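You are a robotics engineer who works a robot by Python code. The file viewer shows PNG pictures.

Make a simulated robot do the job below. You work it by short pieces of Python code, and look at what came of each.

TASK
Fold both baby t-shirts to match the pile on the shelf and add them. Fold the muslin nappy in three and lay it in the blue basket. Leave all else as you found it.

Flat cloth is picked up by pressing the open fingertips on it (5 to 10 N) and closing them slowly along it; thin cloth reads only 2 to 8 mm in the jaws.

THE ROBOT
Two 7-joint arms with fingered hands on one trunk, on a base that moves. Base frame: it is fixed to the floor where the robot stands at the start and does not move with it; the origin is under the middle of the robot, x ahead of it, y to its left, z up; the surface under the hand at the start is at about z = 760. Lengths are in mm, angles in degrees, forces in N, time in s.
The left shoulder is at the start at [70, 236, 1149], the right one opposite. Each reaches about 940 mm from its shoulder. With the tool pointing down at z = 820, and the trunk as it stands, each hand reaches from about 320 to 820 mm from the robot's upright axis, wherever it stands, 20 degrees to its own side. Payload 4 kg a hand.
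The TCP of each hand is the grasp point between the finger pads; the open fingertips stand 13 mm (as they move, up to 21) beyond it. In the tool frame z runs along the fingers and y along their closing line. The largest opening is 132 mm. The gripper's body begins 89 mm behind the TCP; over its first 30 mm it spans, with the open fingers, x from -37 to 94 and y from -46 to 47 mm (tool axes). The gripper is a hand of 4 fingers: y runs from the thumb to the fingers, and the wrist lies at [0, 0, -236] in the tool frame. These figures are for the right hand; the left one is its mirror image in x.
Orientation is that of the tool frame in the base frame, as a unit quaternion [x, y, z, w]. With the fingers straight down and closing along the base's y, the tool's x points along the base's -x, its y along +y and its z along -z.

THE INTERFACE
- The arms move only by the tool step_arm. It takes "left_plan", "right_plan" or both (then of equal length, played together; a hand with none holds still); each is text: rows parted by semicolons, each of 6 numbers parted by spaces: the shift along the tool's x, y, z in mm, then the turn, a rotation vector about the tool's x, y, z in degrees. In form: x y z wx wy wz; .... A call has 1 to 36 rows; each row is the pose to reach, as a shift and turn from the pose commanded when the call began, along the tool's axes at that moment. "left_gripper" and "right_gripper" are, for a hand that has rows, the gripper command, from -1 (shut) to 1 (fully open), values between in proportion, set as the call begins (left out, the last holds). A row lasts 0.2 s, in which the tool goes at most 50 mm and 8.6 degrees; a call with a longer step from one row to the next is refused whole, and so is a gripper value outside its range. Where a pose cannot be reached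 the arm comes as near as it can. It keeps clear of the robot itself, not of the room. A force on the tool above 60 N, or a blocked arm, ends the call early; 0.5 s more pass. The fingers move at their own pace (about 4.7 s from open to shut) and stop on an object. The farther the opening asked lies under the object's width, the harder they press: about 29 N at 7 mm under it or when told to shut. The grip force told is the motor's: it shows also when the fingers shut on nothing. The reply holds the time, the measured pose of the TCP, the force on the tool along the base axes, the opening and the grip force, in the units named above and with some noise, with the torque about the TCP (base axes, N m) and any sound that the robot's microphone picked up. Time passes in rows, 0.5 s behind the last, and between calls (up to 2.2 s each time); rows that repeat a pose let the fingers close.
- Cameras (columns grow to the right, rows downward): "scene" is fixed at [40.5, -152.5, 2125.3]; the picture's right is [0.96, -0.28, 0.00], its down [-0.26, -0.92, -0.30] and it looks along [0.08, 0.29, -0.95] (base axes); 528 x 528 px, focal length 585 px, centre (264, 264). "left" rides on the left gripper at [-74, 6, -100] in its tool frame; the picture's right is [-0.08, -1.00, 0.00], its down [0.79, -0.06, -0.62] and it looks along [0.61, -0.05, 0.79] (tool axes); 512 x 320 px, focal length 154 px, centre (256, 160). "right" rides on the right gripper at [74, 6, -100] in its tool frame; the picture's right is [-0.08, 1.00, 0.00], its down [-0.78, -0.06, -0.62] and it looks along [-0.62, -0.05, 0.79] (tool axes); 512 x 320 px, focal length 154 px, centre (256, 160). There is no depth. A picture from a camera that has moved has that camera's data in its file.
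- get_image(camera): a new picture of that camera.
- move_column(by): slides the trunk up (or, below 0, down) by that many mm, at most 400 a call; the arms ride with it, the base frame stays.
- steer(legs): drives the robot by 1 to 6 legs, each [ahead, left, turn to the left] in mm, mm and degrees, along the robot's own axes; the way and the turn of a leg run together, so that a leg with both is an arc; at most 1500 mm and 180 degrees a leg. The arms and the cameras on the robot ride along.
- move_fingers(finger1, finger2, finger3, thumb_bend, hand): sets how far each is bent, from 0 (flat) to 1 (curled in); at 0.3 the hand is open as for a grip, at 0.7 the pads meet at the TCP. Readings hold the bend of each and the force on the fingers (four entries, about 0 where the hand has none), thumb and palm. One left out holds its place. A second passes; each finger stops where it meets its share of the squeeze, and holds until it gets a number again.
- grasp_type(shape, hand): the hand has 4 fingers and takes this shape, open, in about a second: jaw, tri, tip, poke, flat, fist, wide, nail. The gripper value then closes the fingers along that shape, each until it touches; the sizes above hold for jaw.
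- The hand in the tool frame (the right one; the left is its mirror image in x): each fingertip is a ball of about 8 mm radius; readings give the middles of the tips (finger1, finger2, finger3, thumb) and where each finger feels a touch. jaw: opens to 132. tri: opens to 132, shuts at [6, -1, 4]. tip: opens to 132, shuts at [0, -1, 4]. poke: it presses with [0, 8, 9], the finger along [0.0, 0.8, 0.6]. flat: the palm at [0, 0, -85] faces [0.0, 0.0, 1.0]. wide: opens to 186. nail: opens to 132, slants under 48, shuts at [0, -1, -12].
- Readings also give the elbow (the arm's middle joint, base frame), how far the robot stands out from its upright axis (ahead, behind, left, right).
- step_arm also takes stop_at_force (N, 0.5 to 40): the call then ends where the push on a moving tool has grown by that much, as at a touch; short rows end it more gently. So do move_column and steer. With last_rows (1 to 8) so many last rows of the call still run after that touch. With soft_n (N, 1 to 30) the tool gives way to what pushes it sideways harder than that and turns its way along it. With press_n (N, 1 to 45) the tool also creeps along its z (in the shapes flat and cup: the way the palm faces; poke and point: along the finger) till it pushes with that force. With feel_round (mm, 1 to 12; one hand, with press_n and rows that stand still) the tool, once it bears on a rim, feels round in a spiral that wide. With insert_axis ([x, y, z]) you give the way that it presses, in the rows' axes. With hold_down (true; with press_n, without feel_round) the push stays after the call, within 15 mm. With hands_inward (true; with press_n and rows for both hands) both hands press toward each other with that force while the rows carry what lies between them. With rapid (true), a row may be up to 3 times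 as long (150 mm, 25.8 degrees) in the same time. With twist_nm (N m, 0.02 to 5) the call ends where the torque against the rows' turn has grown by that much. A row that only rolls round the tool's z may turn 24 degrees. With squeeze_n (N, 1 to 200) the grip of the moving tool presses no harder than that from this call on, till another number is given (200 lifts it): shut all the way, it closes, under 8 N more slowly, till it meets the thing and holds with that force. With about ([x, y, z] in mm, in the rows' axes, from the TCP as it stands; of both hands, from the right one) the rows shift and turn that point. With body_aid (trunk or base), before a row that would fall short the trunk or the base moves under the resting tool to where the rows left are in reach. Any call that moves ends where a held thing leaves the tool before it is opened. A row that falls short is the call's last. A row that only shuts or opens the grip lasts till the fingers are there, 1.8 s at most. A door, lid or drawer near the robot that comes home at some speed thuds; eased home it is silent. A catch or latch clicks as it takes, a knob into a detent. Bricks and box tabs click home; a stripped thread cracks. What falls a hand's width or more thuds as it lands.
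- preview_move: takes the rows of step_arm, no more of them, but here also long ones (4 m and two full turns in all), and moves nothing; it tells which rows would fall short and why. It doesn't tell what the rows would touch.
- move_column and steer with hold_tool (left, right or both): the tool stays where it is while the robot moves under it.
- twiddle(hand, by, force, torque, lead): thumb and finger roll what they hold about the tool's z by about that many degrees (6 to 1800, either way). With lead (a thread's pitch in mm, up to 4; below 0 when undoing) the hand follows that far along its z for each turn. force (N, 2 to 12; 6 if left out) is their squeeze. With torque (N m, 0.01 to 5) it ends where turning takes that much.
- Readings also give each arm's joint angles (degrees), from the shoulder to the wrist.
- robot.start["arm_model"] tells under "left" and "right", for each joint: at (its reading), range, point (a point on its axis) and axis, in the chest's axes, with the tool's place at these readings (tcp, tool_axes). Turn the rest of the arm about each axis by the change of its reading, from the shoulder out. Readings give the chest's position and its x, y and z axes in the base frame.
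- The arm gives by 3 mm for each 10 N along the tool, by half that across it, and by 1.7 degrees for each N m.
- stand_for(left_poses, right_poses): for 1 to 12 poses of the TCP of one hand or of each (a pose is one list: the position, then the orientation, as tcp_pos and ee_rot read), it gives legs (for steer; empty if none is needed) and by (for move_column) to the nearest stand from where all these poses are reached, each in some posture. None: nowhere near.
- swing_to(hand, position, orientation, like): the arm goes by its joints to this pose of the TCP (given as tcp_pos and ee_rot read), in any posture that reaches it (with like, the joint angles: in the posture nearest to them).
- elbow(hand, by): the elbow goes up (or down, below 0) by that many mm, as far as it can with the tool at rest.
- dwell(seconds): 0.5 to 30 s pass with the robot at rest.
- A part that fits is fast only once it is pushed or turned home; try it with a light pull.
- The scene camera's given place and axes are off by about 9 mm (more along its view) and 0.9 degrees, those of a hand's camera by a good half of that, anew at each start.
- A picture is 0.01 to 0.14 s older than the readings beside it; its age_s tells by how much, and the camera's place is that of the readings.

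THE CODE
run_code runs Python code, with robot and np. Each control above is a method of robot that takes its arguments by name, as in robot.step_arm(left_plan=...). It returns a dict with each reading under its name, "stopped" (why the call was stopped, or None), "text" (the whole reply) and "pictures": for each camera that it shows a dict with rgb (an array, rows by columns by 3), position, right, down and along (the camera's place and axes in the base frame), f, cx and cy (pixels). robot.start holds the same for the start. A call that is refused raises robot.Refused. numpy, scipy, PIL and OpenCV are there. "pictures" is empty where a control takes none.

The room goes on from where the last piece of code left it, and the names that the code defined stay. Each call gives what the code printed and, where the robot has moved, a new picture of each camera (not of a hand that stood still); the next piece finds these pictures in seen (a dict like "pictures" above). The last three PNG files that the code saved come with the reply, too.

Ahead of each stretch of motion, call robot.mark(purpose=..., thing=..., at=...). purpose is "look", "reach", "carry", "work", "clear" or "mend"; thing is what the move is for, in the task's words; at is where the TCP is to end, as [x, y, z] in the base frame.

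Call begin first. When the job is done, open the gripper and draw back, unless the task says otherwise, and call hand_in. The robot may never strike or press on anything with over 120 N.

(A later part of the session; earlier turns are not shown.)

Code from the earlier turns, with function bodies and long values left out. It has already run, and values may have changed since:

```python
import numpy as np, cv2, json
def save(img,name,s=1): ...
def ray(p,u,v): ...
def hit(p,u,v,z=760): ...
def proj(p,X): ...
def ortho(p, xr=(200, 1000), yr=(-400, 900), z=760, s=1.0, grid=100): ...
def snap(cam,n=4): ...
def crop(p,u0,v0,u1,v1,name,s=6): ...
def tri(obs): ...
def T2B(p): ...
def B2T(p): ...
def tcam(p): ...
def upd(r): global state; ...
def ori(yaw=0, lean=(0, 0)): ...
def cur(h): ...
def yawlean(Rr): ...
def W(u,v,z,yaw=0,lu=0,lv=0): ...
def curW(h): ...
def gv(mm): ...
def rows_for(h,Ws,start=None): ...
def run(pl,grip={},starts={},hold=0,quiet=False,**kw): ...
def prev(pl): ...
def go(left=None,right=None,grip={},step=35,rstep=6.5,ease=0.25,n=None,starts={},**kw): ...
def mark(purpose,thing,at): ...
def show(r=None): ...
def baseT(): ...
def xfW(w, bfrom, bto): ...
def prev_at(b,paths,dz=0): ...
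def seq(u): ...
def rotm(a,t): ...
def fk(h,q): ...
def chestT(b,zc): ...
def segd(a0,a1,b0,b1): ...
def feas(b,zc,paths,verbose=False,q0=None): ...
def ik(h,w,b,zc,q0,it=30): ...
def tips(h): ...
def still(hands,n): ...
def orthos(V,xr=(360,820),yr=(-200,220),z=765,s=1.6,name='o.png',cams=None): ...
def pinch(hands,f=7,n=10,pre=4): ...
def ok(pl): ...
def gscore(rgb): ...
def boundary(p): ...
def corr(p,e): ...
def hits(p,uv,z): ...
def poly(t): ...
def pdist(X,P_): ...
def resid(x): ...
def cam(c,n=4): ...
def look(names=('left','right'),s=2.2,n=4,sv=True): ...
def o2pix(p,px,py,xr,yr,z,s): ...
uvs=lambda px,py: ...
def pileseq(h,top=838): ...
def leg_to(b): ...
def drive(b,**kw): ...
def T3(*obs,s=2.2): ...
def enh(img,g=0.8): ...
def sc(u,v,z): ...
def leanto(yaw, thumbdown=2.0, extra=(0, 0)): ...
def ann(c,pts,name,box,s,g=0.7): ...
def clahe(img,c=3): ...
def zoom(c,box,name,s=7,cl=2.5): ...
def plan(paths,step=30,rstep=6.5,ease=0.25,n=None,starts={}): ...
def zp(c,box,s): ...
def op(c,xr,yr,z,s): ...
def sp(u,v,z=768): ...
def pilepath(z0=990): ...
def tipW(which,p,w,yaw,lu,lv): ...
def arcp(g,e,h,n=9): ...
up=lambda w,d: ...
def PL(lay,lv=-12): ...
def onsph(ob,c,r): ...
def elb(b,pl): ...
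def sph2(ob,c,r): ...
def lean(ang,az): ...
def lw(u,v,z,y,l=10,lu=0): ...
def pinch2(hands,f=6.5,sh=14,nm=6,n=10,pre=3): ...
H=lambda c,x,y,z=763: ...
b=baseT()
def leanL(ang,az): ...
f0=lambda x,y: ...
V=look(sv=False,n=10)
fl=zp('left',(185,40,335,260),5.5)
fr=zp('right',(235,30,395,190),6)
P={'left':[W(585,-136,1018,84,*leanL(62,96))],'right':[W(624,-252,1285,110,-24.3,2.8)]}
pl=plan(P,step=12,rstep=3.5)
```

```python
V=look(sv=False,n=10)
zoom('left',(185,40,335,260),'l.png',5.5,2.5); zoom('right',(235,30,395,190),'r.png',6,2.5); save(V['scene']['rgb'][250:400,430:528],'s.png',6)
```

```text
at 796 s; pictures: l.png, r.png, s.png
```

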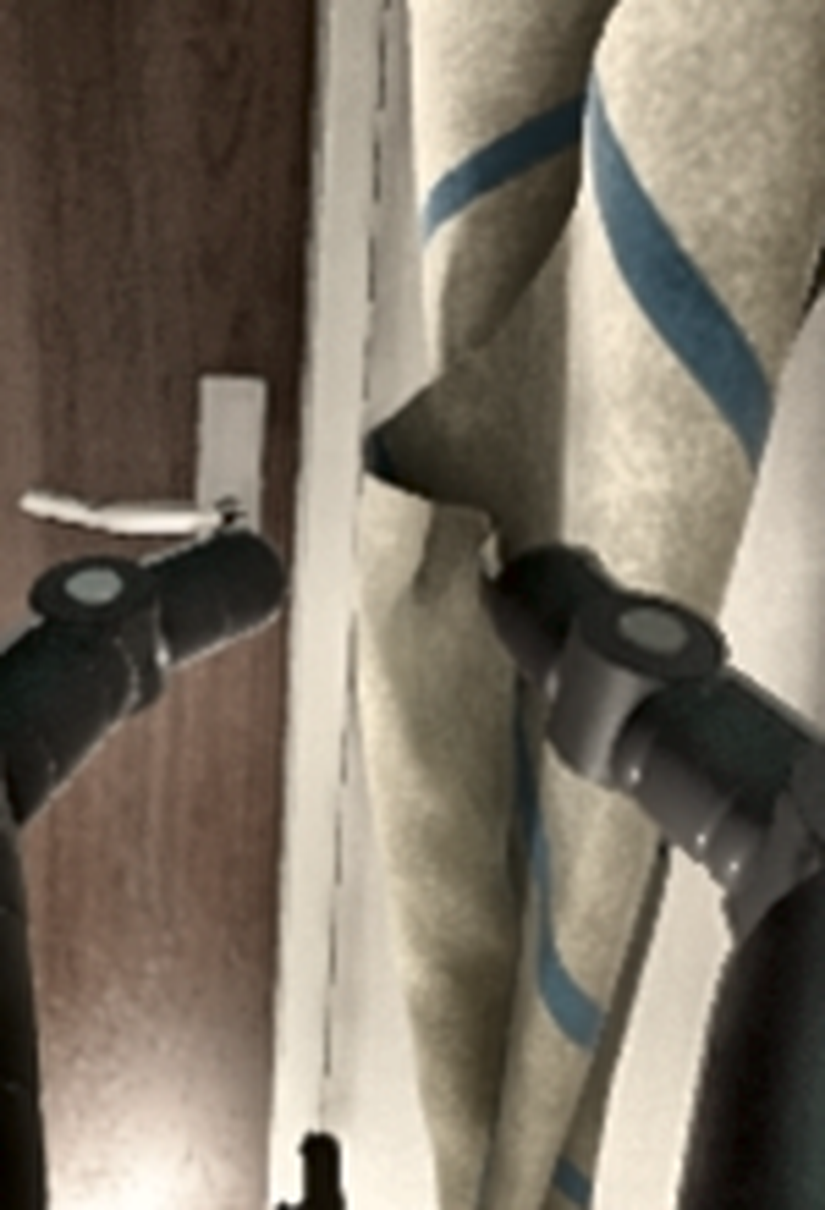

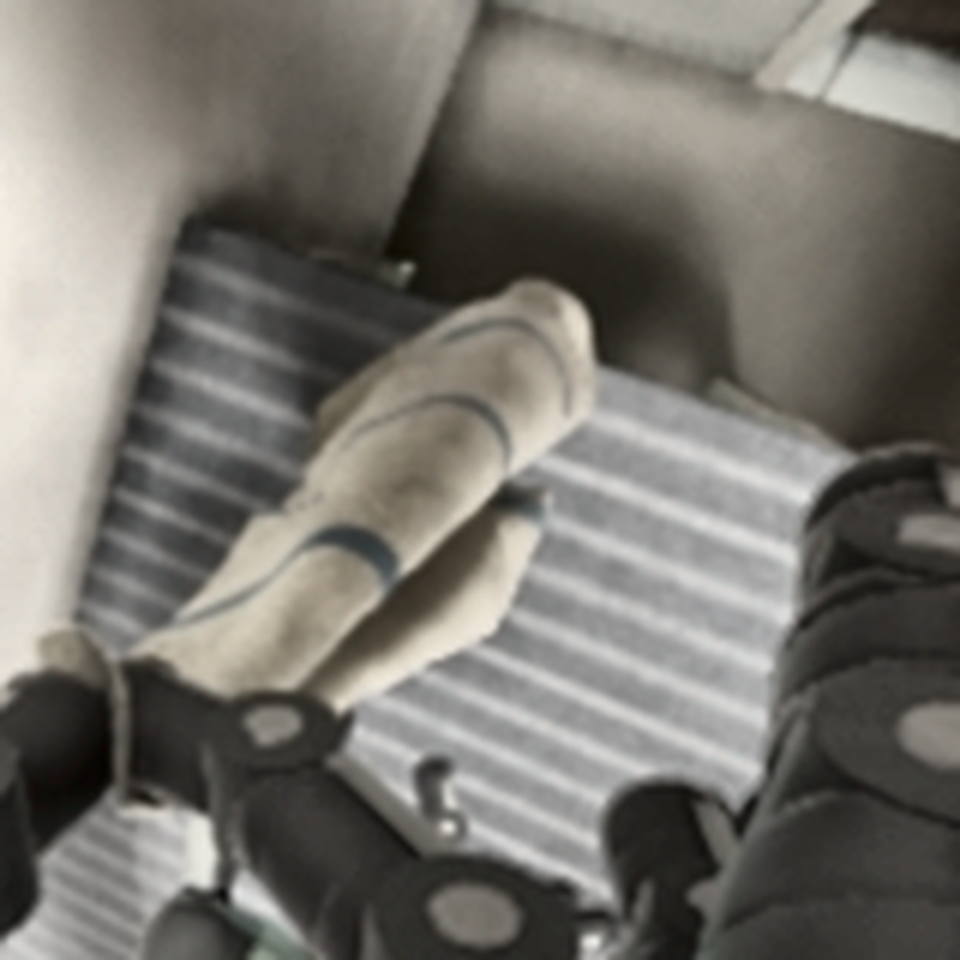

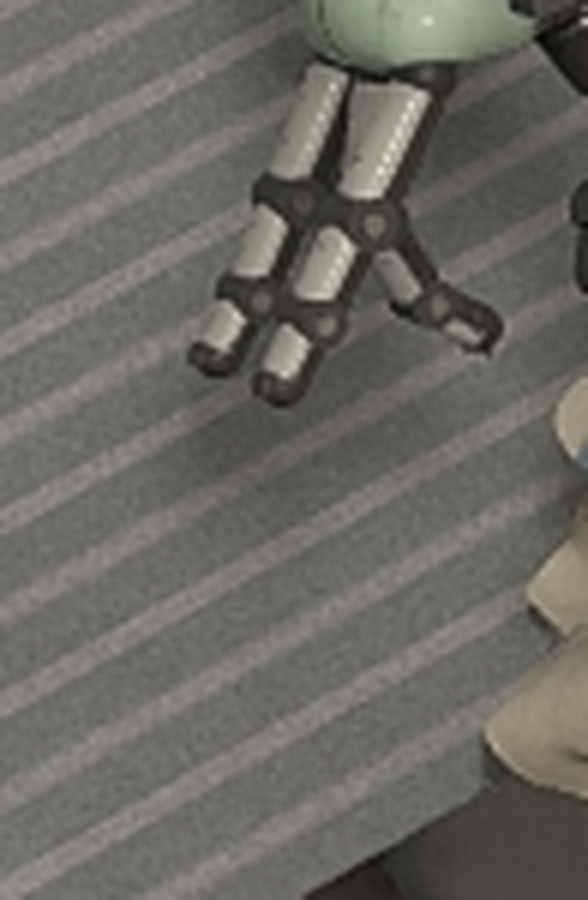

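```python
fl=zp('left',(185,40,335,260),5.5); fr=zp('right',(235,30,395,190),6)
print('stripe end',tri([fl(368,455),fr(545,505)]))
for p in [(530,560),(510,600),(495,630),(440,655)]:
    print(p,[ (q,tri([fl(*q),fr(*p)])) for q in [(400,485),(430,500),(370,620),(380,740)]])
for v in (-190,-205,-220,-235):
    out=[]
    for q in [(430,500),(492,518),(505,590),(565,480)]:
        o,d=ray(*fl(*q)); out.append((o+(v-o[1])/d[1]*d).round())
    print(v,out)
print(tips('left'))
```

```text
stripe end (array([ 568.4, -241.9,  990.6]), [0.6, 0.6])
(530, 560) [((400, 485), (array([ 571.2, -224.1,  998.8]), [7.9, 7.9])), ((430, 500), (array([ 575.1, -224.9, 1002.2]), [11.5, 11.5])), ((370, 620), (array([ 569.7, -232.1, 1032.9]), [3.3, 3.3])), ((380, 740), (array([ 573.3, -240.5, 1067.3]), [3.6, 3.6]))]
(510, 600) [((400, 485), (array([ 571.2, -207.7,  999.3]), [9.0, 9.0])), ((430, 500), (array([ 574.8, -208.4, 1002.4]), [12.2, 12.2])), ((370, 620), (array([ 569.9, -216.5, 1030.9]), [4.6, 4.6])), ((380, 740), (array([ 573.3, -225.8, 1063.2]), [4.8, 4.8]))]
(495, 630) [((400, 485), (array([ 571.3, -194.8,  999.6]), [9.8, 9.8])), ((430, 500), (array([ 574.7, -195.6, 1002.5]), [12.8, 12.8])), ((370, 620), (array([ 570. , -204.2, 1029.3]), [5.6, 5.6])), ((380, 740), (array([ 573.2, -214.1, 1060. ]), [5.7, 5.7]))]
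(440, 655) [((400, 485), (array([ 578.9, -175.3,  999.1]), [3.4, 3.4])), ((430, 500), (array([ 581.8, -176.3, 1001.6]), [6.2, 6.2])), ((370, 620), (array([ 577.3, -184.9, 1025.7]), [0.1, 0.1])), ((380, 740), (array([ 579.5, -195.3, 1053.7]), [0.7, 0.7]))]
-190 [array([ 588., -190., 1001.]), array([ 600., -190., 1004.]), array([ 604., -190., 1018.]), array([ 614., -190.,  996.])]
-205 [array([ 587., -205., 1001.]), array([ 601., -205., 1004.]), array([ 605., -205., 1020.]), array([ 616., -205.,  995.])]
-220 [array([ 587., -220., 1001.]), array([ 602., -220., 1004.]), array([ 606., -220., 1021.]), array([ 618., -220.,  995.])]
-235 [array([ 586., -235., 1001.]), array([ 602., -235., 1005.]), array([ 607., -235., 1023.]), array([ 619., -235.,  994.])]
[[ 488.8 -106.4 1002.2]
 [ 562.6 -138.5 1015.8]
 [ 483.3 -126.  1043. ]
 [ 609.5 -142.  1016.1]]
at 796 s; pictures: none, as the robot has not moved
```

```python
g=W(580,-172,1021,92,*leanL(64,88))
pl=plan({'left':[g]},step=12,rstep=3.5)
if ok(pl):
    mark('mend','muslin nappy',g)
    run(pl,grip={'left':34})
    V0=dict(V); V=look(sv=False,n=10)
    zoom('left',(185,40,335,260),'l.png',5.5,2.5); zoom('right',(255,70,375,190),'r.png',8,2.5); print(tips('left'))
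```

```text
t 797.1 stopped None base [84.6, 13.7, 12.5]
  left [ 579.2 -171.9 1020.8   91.9   -2.4   64.1] F [-2.7  0.3 -0.3] w 33.4 gf 0.1 elb [ 472.  380. 1179.] j [ 96.  30. -96. 110. -21.   9.  -0.]
  right [ 623.9 -251.7 1284.7  110.2  -24.6    3. ] F [ 0.6 -0.2 -0.3] w 0.0 gf 29.5 elb [ 246. -367. 1459.] j [ 168.   26. -134.   90.  -79.   44.  -62.]
["left joints allow a turn about the tool's z of: [190.0, -190.0]"]
[[ 479.2 -156.4 1004.7]
 [ 554.2 -177.2 1018.4]
 [ 476.5 -175.1 1046.2]
 [ 605.6 -174.5 1019.4]]
at 797 s; pictures: scene, left, l.png, r.png
```

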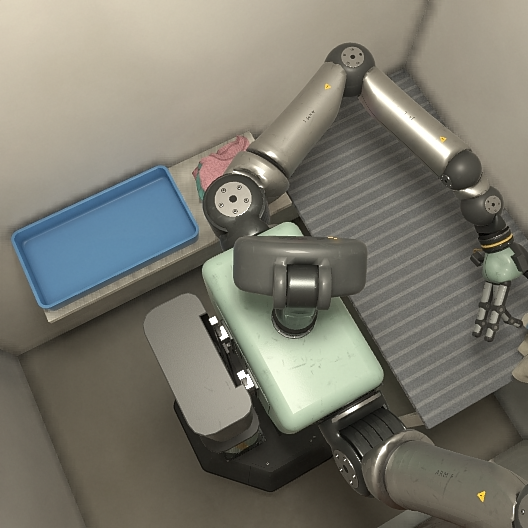

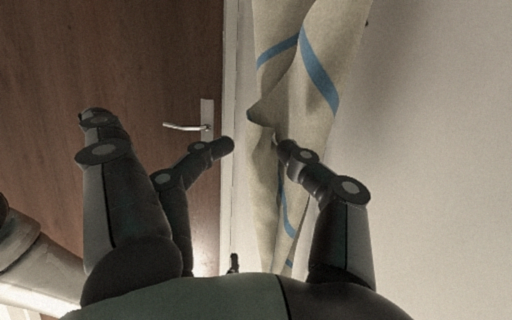

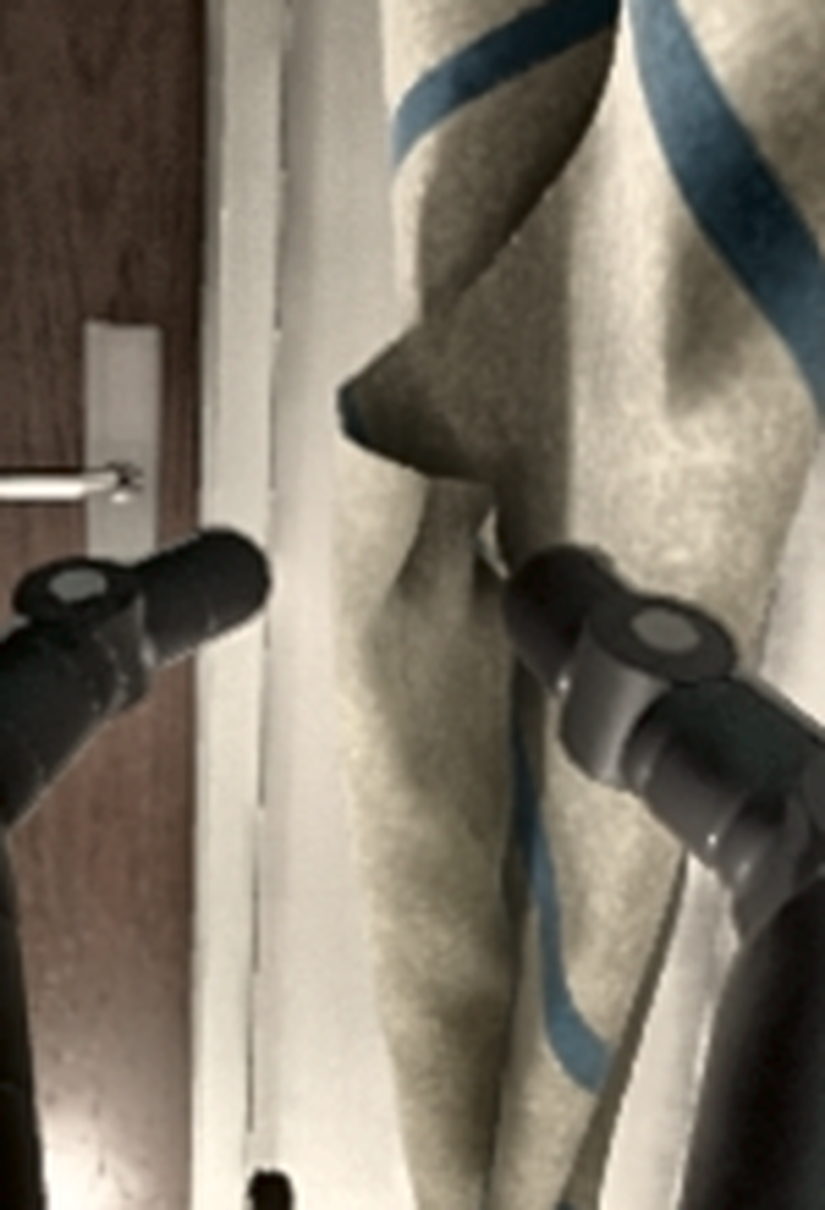

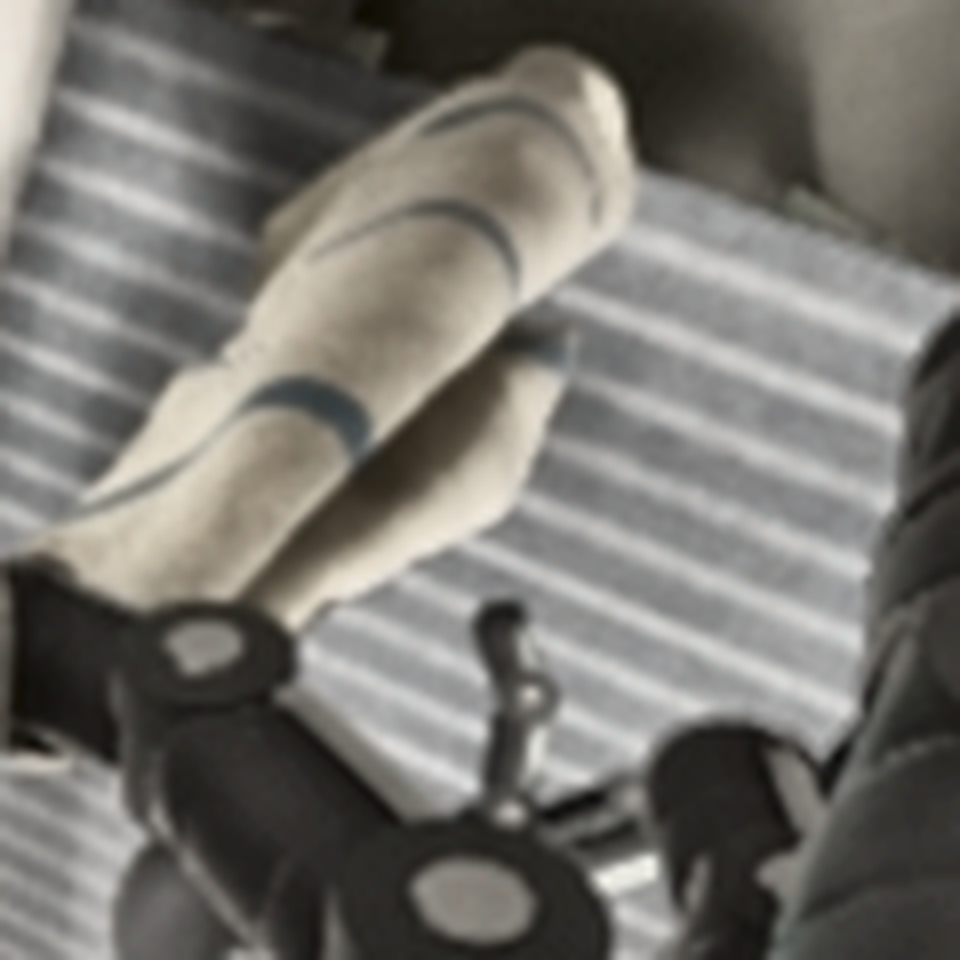

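```python
f0=lambda x,y:(V0['left'],185+x/5.5,40+y/5.5); fl=zp('left',(185,40,335,260),5.5); fr=zp('right',(255,70,375,190),8)
print('lip',tri([f0(488,545),fl(487,535)]),'corner',tri([f0(492,516),fl(492,485)]),'mid',tri([f0(430,500),fl(428,475)]))
print('thumb check',hit(*fr(500,625),1019).round())
for p in [(570,340),(530,470),(505,510),(440,550),(380,580)]: print(p,[hit(*fr(*p),z).round() for z in (1000,1030,1060)])
```

```text
lip (array([ 601.2, -225.9, 1011.8]), [0.8, 0.8]) corner (array([ 601.9, -230. , 1003.3]), [0.7, 0.7]) mid (array([ 586.8, -214.1, 1001.2]), [0.1, 0.1])
thumb check [ 548. -172. 1019.]
(570, 340) [array([ 569., -247., 1000.]), array([ 572., -253., 1030.]), array([ 574., -258., 1060.])]
(530, 470) [array([ 561., -211., 1000.]), array([ 564., -219., 1030.]), array([ 567., -227., 1060.])]
(505, 510) [array([ 561., -197., 1000.]), array([ 564., -207., 1030.]), array([ 567., -216., 1060.])]
(440, 550) [array([ 572., -178., 1000.]), array([ 574., -189., 1030.]), array([ 576., -200., 1060.])]
(380, 580) [array([ 584., -161., 1000.]), array([ 585., -173., 1030.]), array([ 586., -186., 1060.])]
at 797 s; pictures: none, as the robot has not moved
```

```python
g=W(581,-219,1020,92,*leanL(64,88))
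pl=plan({'left':[g]},step=12)
mark('mend','muslin nappy',g)
run(pl,quiet=True)
V=look(sv=False,n=4); zoom('left',(185,60,335,230),'l0.png',5.5,2.5)
g2=g+np.array([1,-5,0,0,0,0]); p=np.vstack([plan({'left':[g2]},n=4)['left'],[g2]*5])
r=upd(robot.step_arm(left_plan=rows_for('left',p),left_gripper=-1)); show(r)
V=look(sv=False,n=6); zoom('left',(185,60,335,230),'l.png',5.5,2.5); zoom('right',(255,70,375,190),'r.png',7,2.5); print(tips('left'))
```

```text
t 802.1 stopped None base [84.6, 13.7, 12.5]
  left [ 581.7 -223.7 1019.6   91.8   -2.    64.1] F [-2.3  0.1 -0.2] w 0.0 gf 28.6 elb [ 489.  331. 1180.] j [ 96.  21. -96. 104. -21.   7.   2.]
  right [ 623.8 -252.1 1284.7  110.2  -24.6    3. ] F [ 0.6 -0.1 -0.4] w 0.0 gf 28.7 elb [ 246. -367. 1459.] j [ 168.   26. -134.   90.  -79.   44.  -62.]
["left joints allow a turn about the tool's z of: [200.0, -190.0]"]
[[ 490.1 -214.2 1000.4]
 [ 572.9 -229.6 1017.1]
 [ 485.6 -231.3 1042.7]
 [ 590.1 -228.3 1017. ]]
at 802 s; pictures: scene, left, l0.png, l.png, r.png
```

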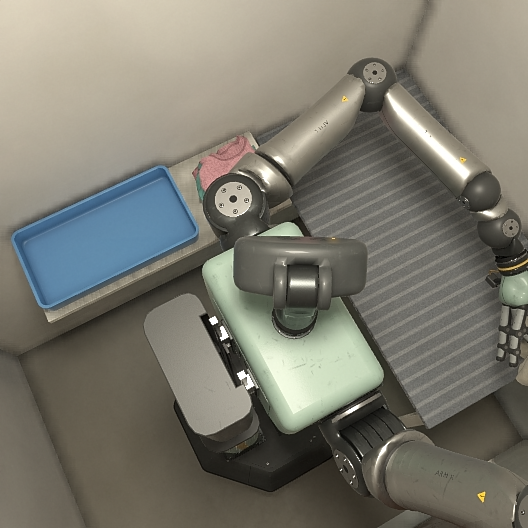

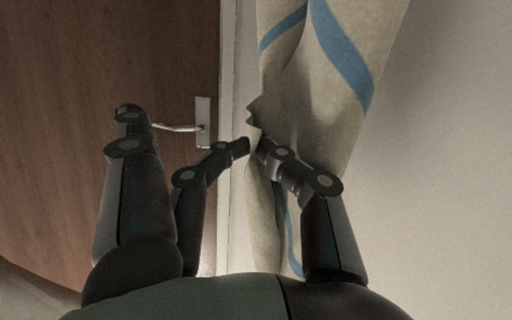

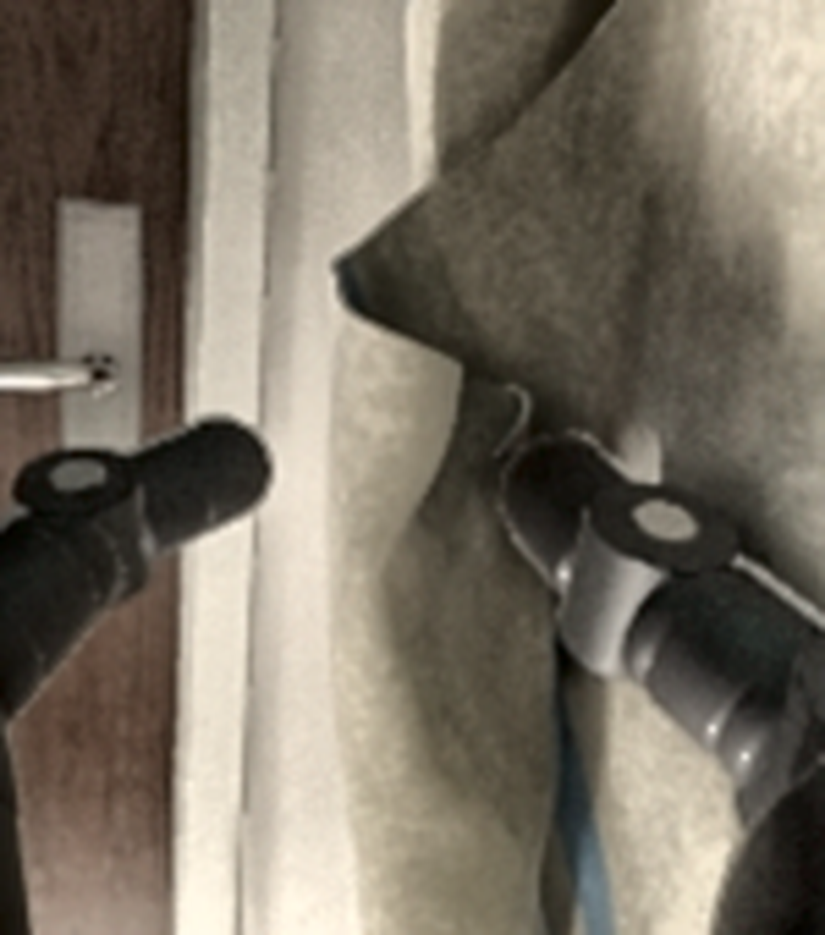

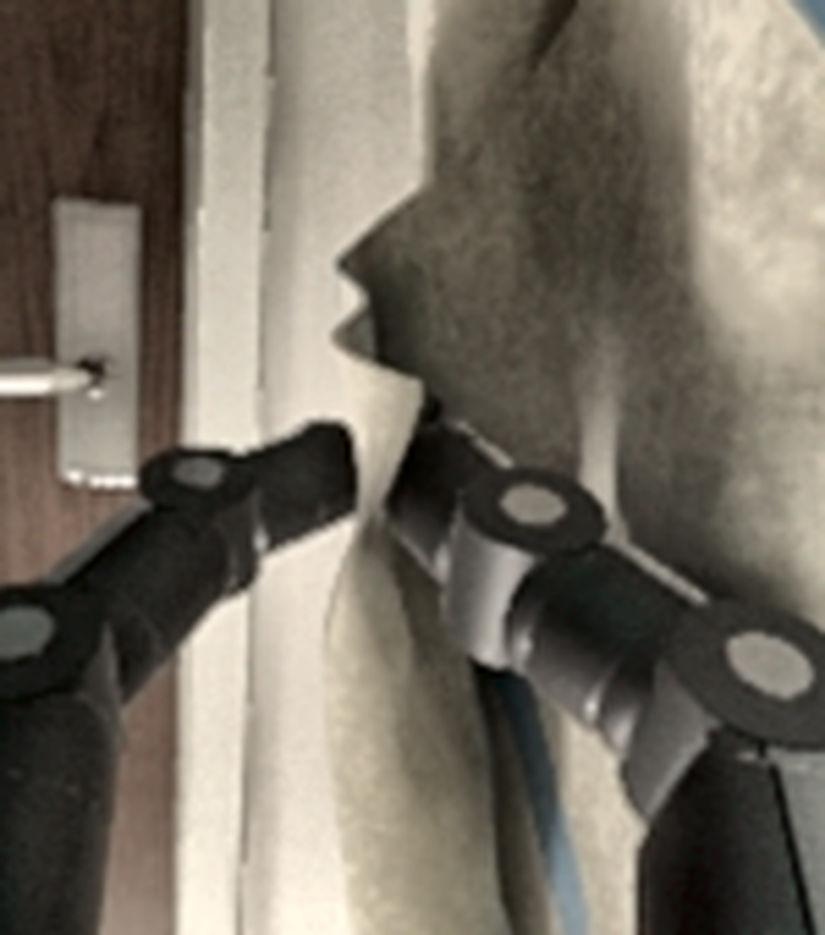

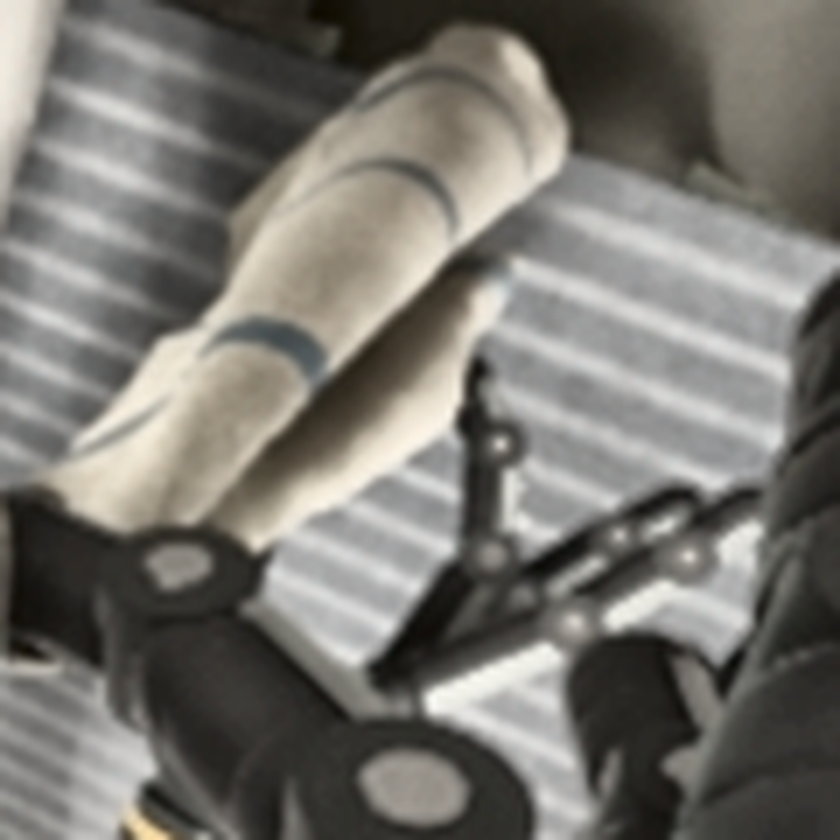

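```python
Lp=[];Rp=[]
A0=curW('right'); B0=curW('left')
for t,th,r in [(0.33,36,256),(0.66,65,258),(1,90,258)]:
    A=A0+(W(715,-132,1215,90,-22,0)-A0)*t
    Bw=B0+(W(715,126,1215,90,-22,5)-B0)*t
    Bw[1]=A[1]+r*np.sin(np.radians(th)); Bw[2]=A[2]-r*np.cos(np.radians(th))
    Rp.append(A); Lp.append(Bw)
pl=plan({'left':Lp,'right':Rp},step=24,rstep=6)
print(np.linalg.norm(pl['left'][:,:3]-pl['right'][:,:3],axis=1).round(),len(pl['left']))
print(feas(b,1148.5,pl),elb(b,pl))
if ok(pl):
    mark('mend','muslin nappy',pl['left'][-1])
    run(pl)
    V=look(sv=False,n=6)
    zoom('left',(170,20,340,280),'l.png',4,2); zoom('right',(180,0,350,270),'r.png',4,2); zoom('scene',(430,110,528,330),'s.png',5,2)
```

```text
[270. 269. 268. 266. 265. 263. 261. 259. 258. 258. 258. 258. 258. 258. 258. 258. 258. 258. 257. 257. 257. 257. 257. 258. 258.] 25
(np.float64(0.0), 3, 266) {'left': (np.float64(299.0), np.float64(411.0), array([ 344.,  299., 1432.]), 18), 'right': (np.float64(-366.0), np.float64(-282.0), array([ 345., -282., 1438.]), 3)}
t 808.4 stopped None base [84.6, 13.8, 12.5]
  left [ 712.2  126.3 1216.1   90.2  -22.4    4.7] F [-0.8  0.6 -1.1] w 0.0 gf 29.3 elb [ 351.  312. 1426.] j [ 148.   17. -123.   78.  -72.   40.  -31.]
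  right [ 714.8 -132.  1215.6   90.   -21.7   -0.1] F [ 0.4 -0.1 -0.3] w 0.0 gf 29.1 elb [ 353. -290. 1431.] j [ 148.   13. -126.   75.  -75.   41.  -33.]
["left joints allow a turn about the tool's z of: [160.0, -200.0]", "right joints allow a turn about the tool's z of: [210.0, -150.0]"]
at 809 s; pictures: scene, right, left, l.png, r.png, s.png
```

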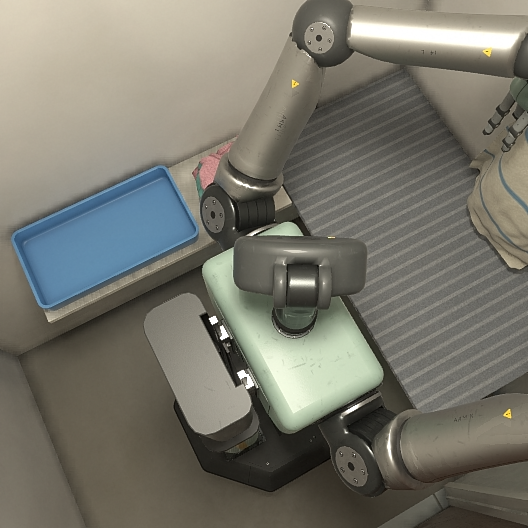

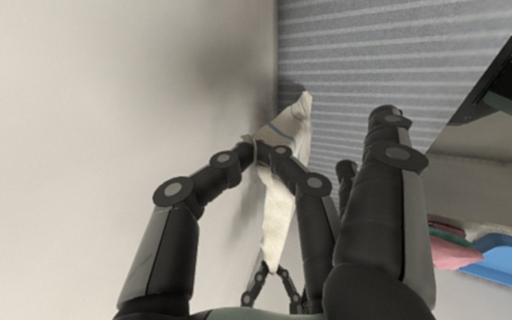

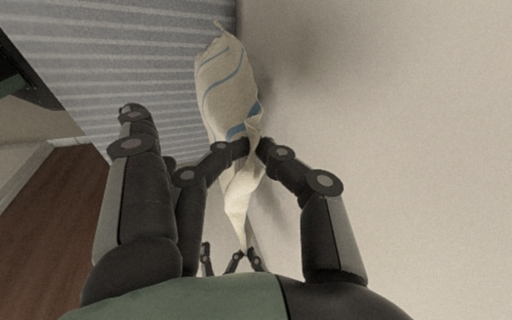

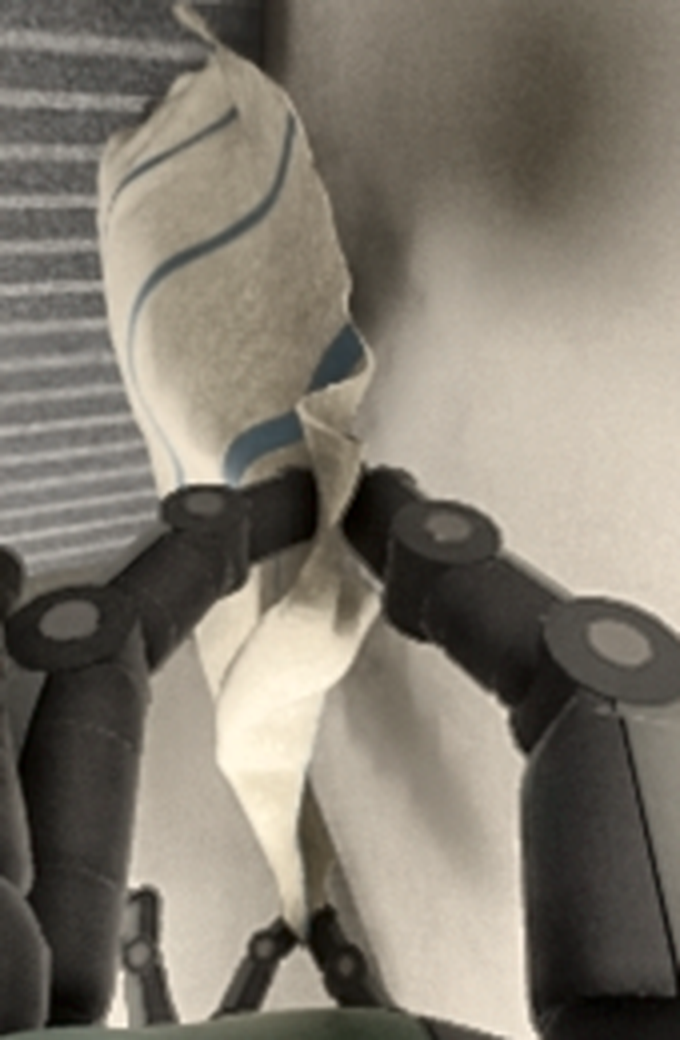

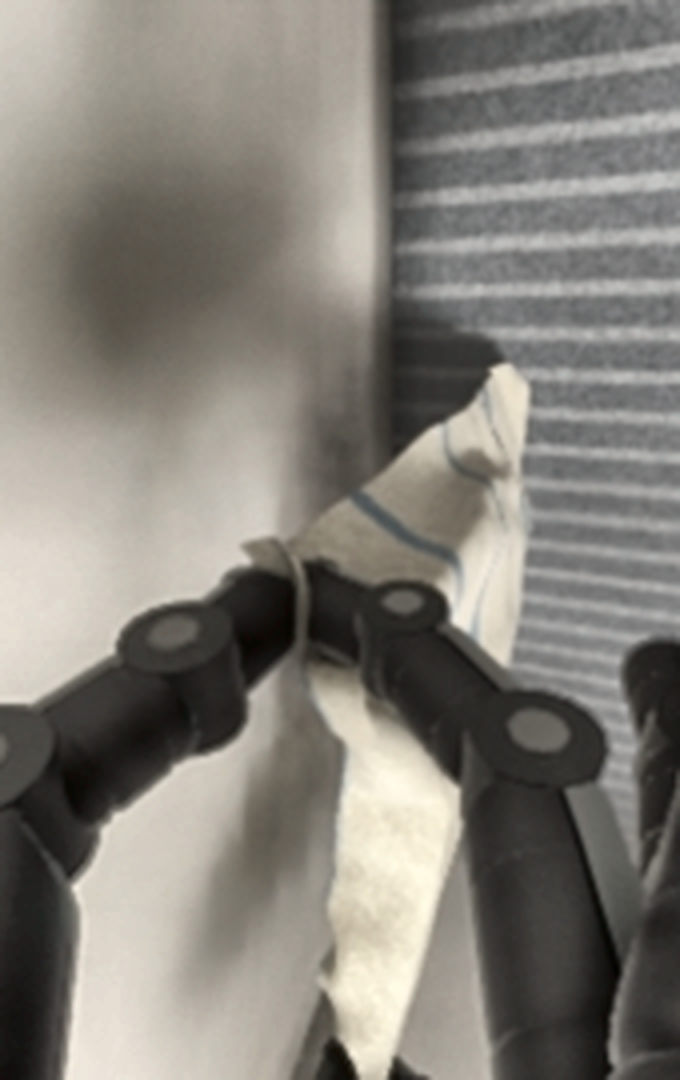

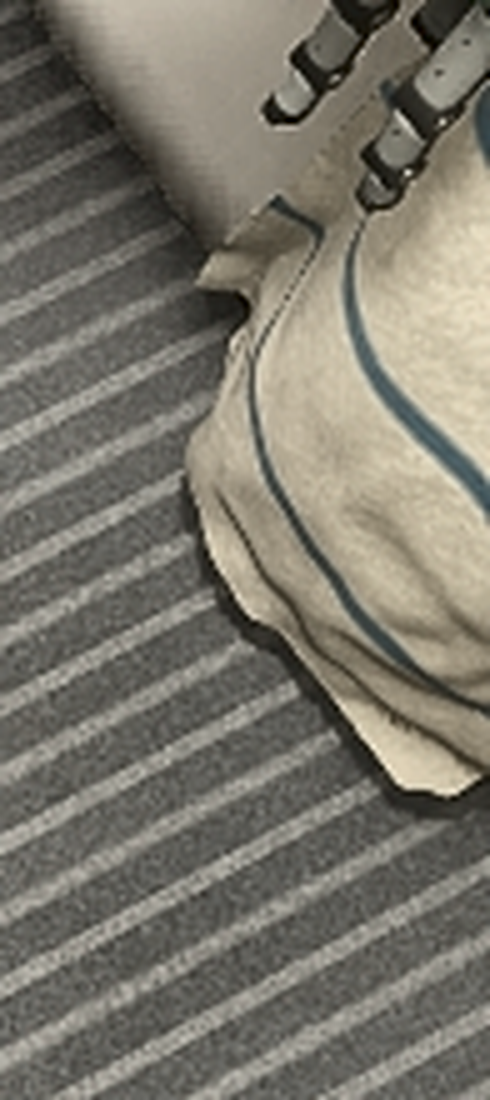

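```python
prof=[(735,1180,-21),(715,1135,-19),(630,1092,-14),(545,1040,-8),(470,958,-2),(412,862,5)]
P={'left':[W(u,129,z,90,l,3) for (u,z,l) in prof],'right':[W(u,-133,z+3,90,l,-2) for u,z,l in prof]}
pl=plan(P,step=27)
print(len(pl['left']),feas(b,1148.5,pl),elb(b,pl))
if ok(pl):
    mark('work','muslin nappy',pl['right'][-1])
    run(pl)
    V=look(['left','right'])
    save(np.hstack([ortho(V[c],(360,780),(-200,220),763,1.5,50) for c in ('left','scene','right')]),'o.png')
```

```text
26 (np.float64(0.0), 5, 267) {'left': (np.float64(290.0), np.float64(410.0), array([ 420.,  407., 1287.]), 5), 'right': (np.float64(-408.0), np.float64(-282.0), array([ 426., -405., 1293.]), 5)}
t 814.3 stopped None base [84.6, 13.7, 12.5]
  left [411.6 128.4 862.4  89.7   5.1   2.9] F [-0.8 -0.5 -0.1] w 0.0 gf 28.9 elb [ 423.  403. 1296.] j [ 122.   34. -120.  141.  -59.   13.   13.]
  right [ 412.9 -131.4  863.8   89.7    4.7   -2.2] F [ 0.6 -0.2  0. ] w 0.0 gf 29.1 elb [ 423. -400. 1305.] j [ 123.   32. -121.  141.  -58.   13.   14.]
["left joints allow a turn about the tool's z of: [180.0, -160.0]", "right joints allow a turn about the tool's z of: [160.0, -180.0]"]
at 814 s; pictures: scene, right, left, left.png, right.png, o.png
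```

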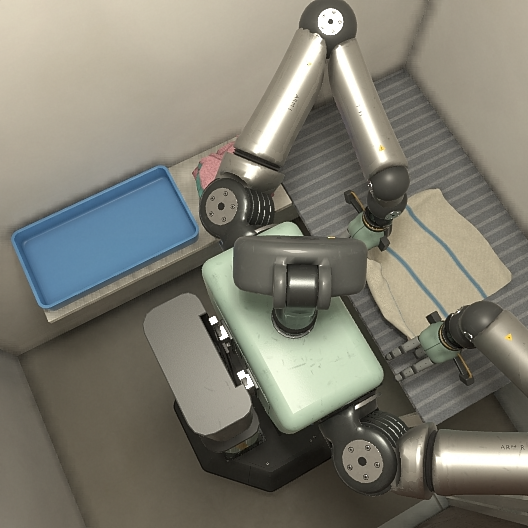

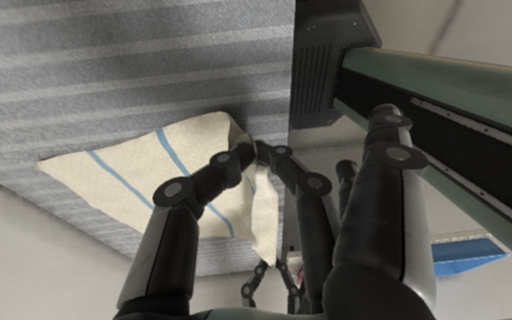

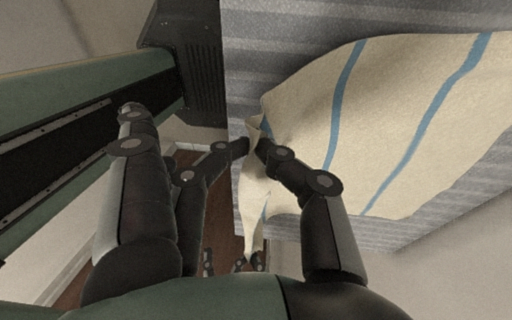

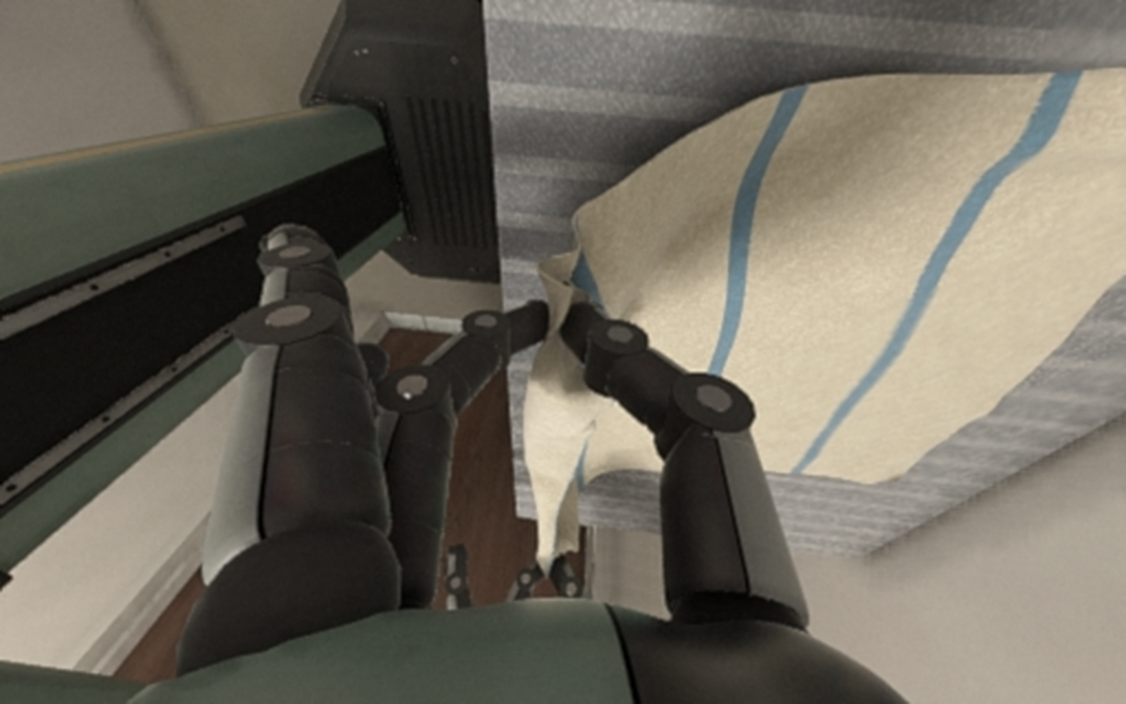

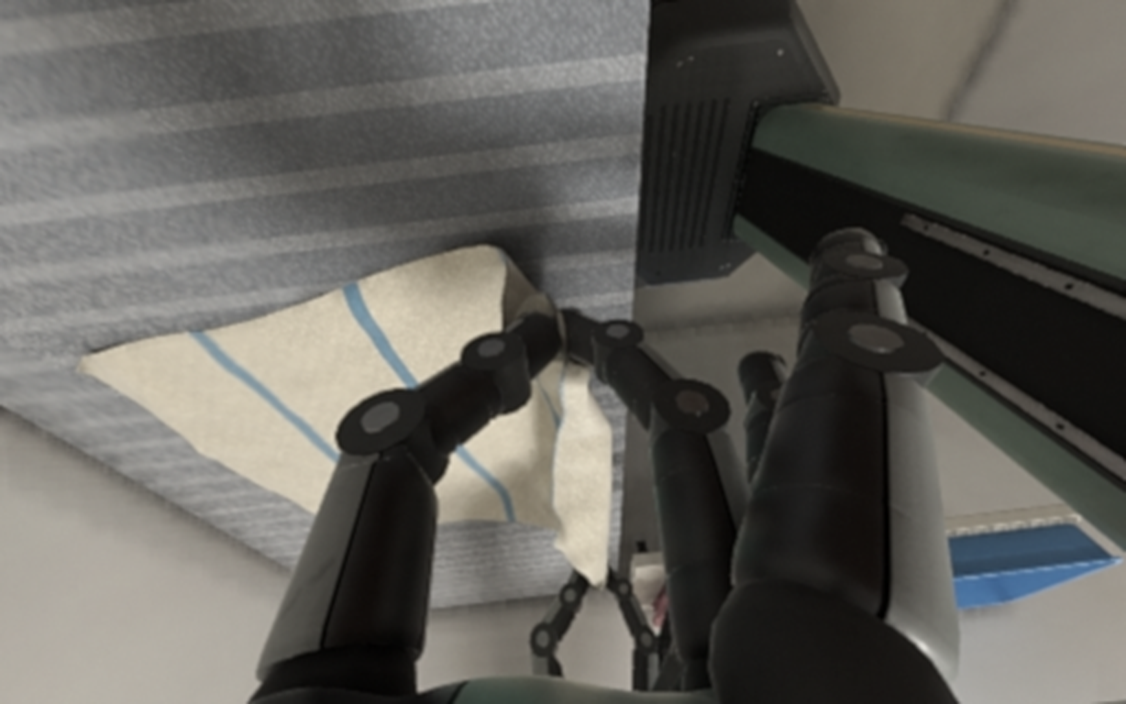

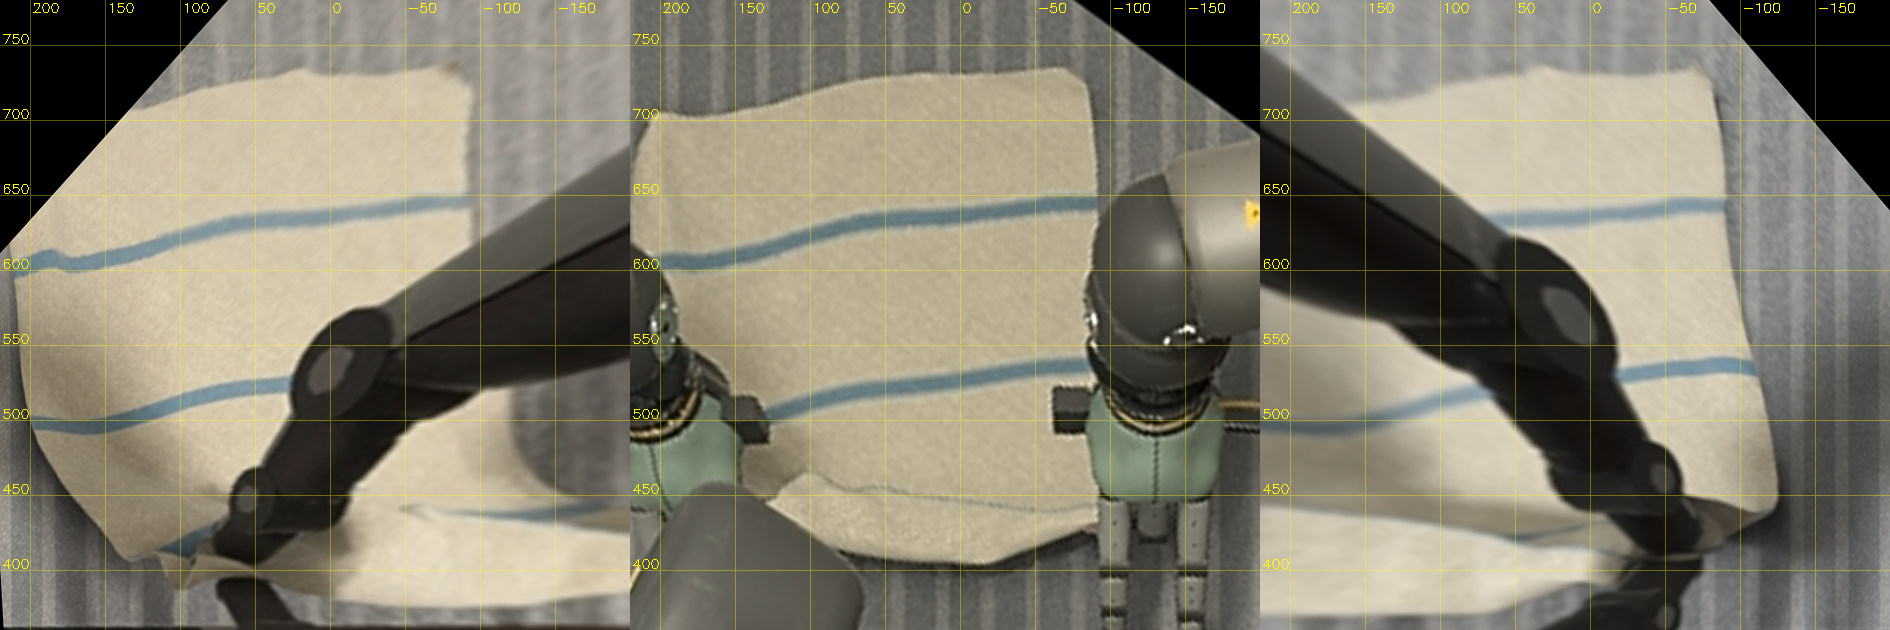

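```python
P={'left':[W(408,160,838,94,6,2),W(440,169,846,97,3,1),W(482,175,828,98,1,0),W(508,179,800,98,1,0)],
   'right':[W(428,-106,866,94,4,-1),W(478,-98,878,97,2,0),W(540,-90,850,98,1,0),W(580,-85,800,98,1,0)]}
pl=plan(P,step=20,rstep=6)
print(np.linalg.norm(pl['left'][:,:3]-pl['right'][:,:3],axis=1).round())
print(len(pl['left']),feas(b,1148.5,pl),elb(b,pl))
P['left']=[w-np.array([0,d,0,0,0,0]) for w,d in zip(P['left'],(1,3,4,4))]; P['right']=[w+np.array([0,d,0,0,0,0]) for w,d in zip(P['right'],(1,3,4,4))]
pl=plan(P,step=20,rstep=6); print(np.linalg.norm(pl['left'][:,:3]-pl['right'][:,:3],axis=1).round())
if ok(pl):
    mark('work','muslin nappy',pl['right'][-1])
    run(pl)
    V=look(['left','right'])
    save(np.hstack([ortho(V[c],(380,780),(-160,260),766,1.5,50) for c in ('left','scene','right')]),'o.png')
```

```text
[261. 263. 266. 269. 270. 271. 272. 272. 272. 272. 272. 273. 273. 273. 274.]
15 (np.float64(0.0), 4, 269) {'left': (np.float64(410.0), np.float64(431.0), array([ 432.,  419., 1240.]), 4), 'right': (np.float64(-400.0), np.float64(-317.0), array([ 481., -317., 1244.]), 5)}
[261. 263. 265. 266. 266. 266. 265. 265. 264. 264. 265. 265. 265. 266. 266.]
t 817.8 stopped None base [84.6, 13.8, 12.5]
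  left [508.  175.7 799.7  98.4   0.8   0.1] F [-0.7 -0.3 -0.1] w 0.0 gf 28.9 elb [ 437.  416. 1246.] j [ 113.   36. -126.  124.  -62.    4.    2.]
  right [580.2 -80.2 800.1  98.    1.1   0. ] F [ 0.6 -0.3  0. ] w 0.0 gf 29.1 elb [ 480. -304. 1263.] j [ 113.   15. -127.  105.  -55.   15.  -11.]
["left joints allow a turn about the tool's z of: [170.0, -170.0]", "right joints allow a turn about the tool's z of: [190.0, -170.0]"]
at 818 s; pictures: scene, right, left, left.png, right.png, o.png
```

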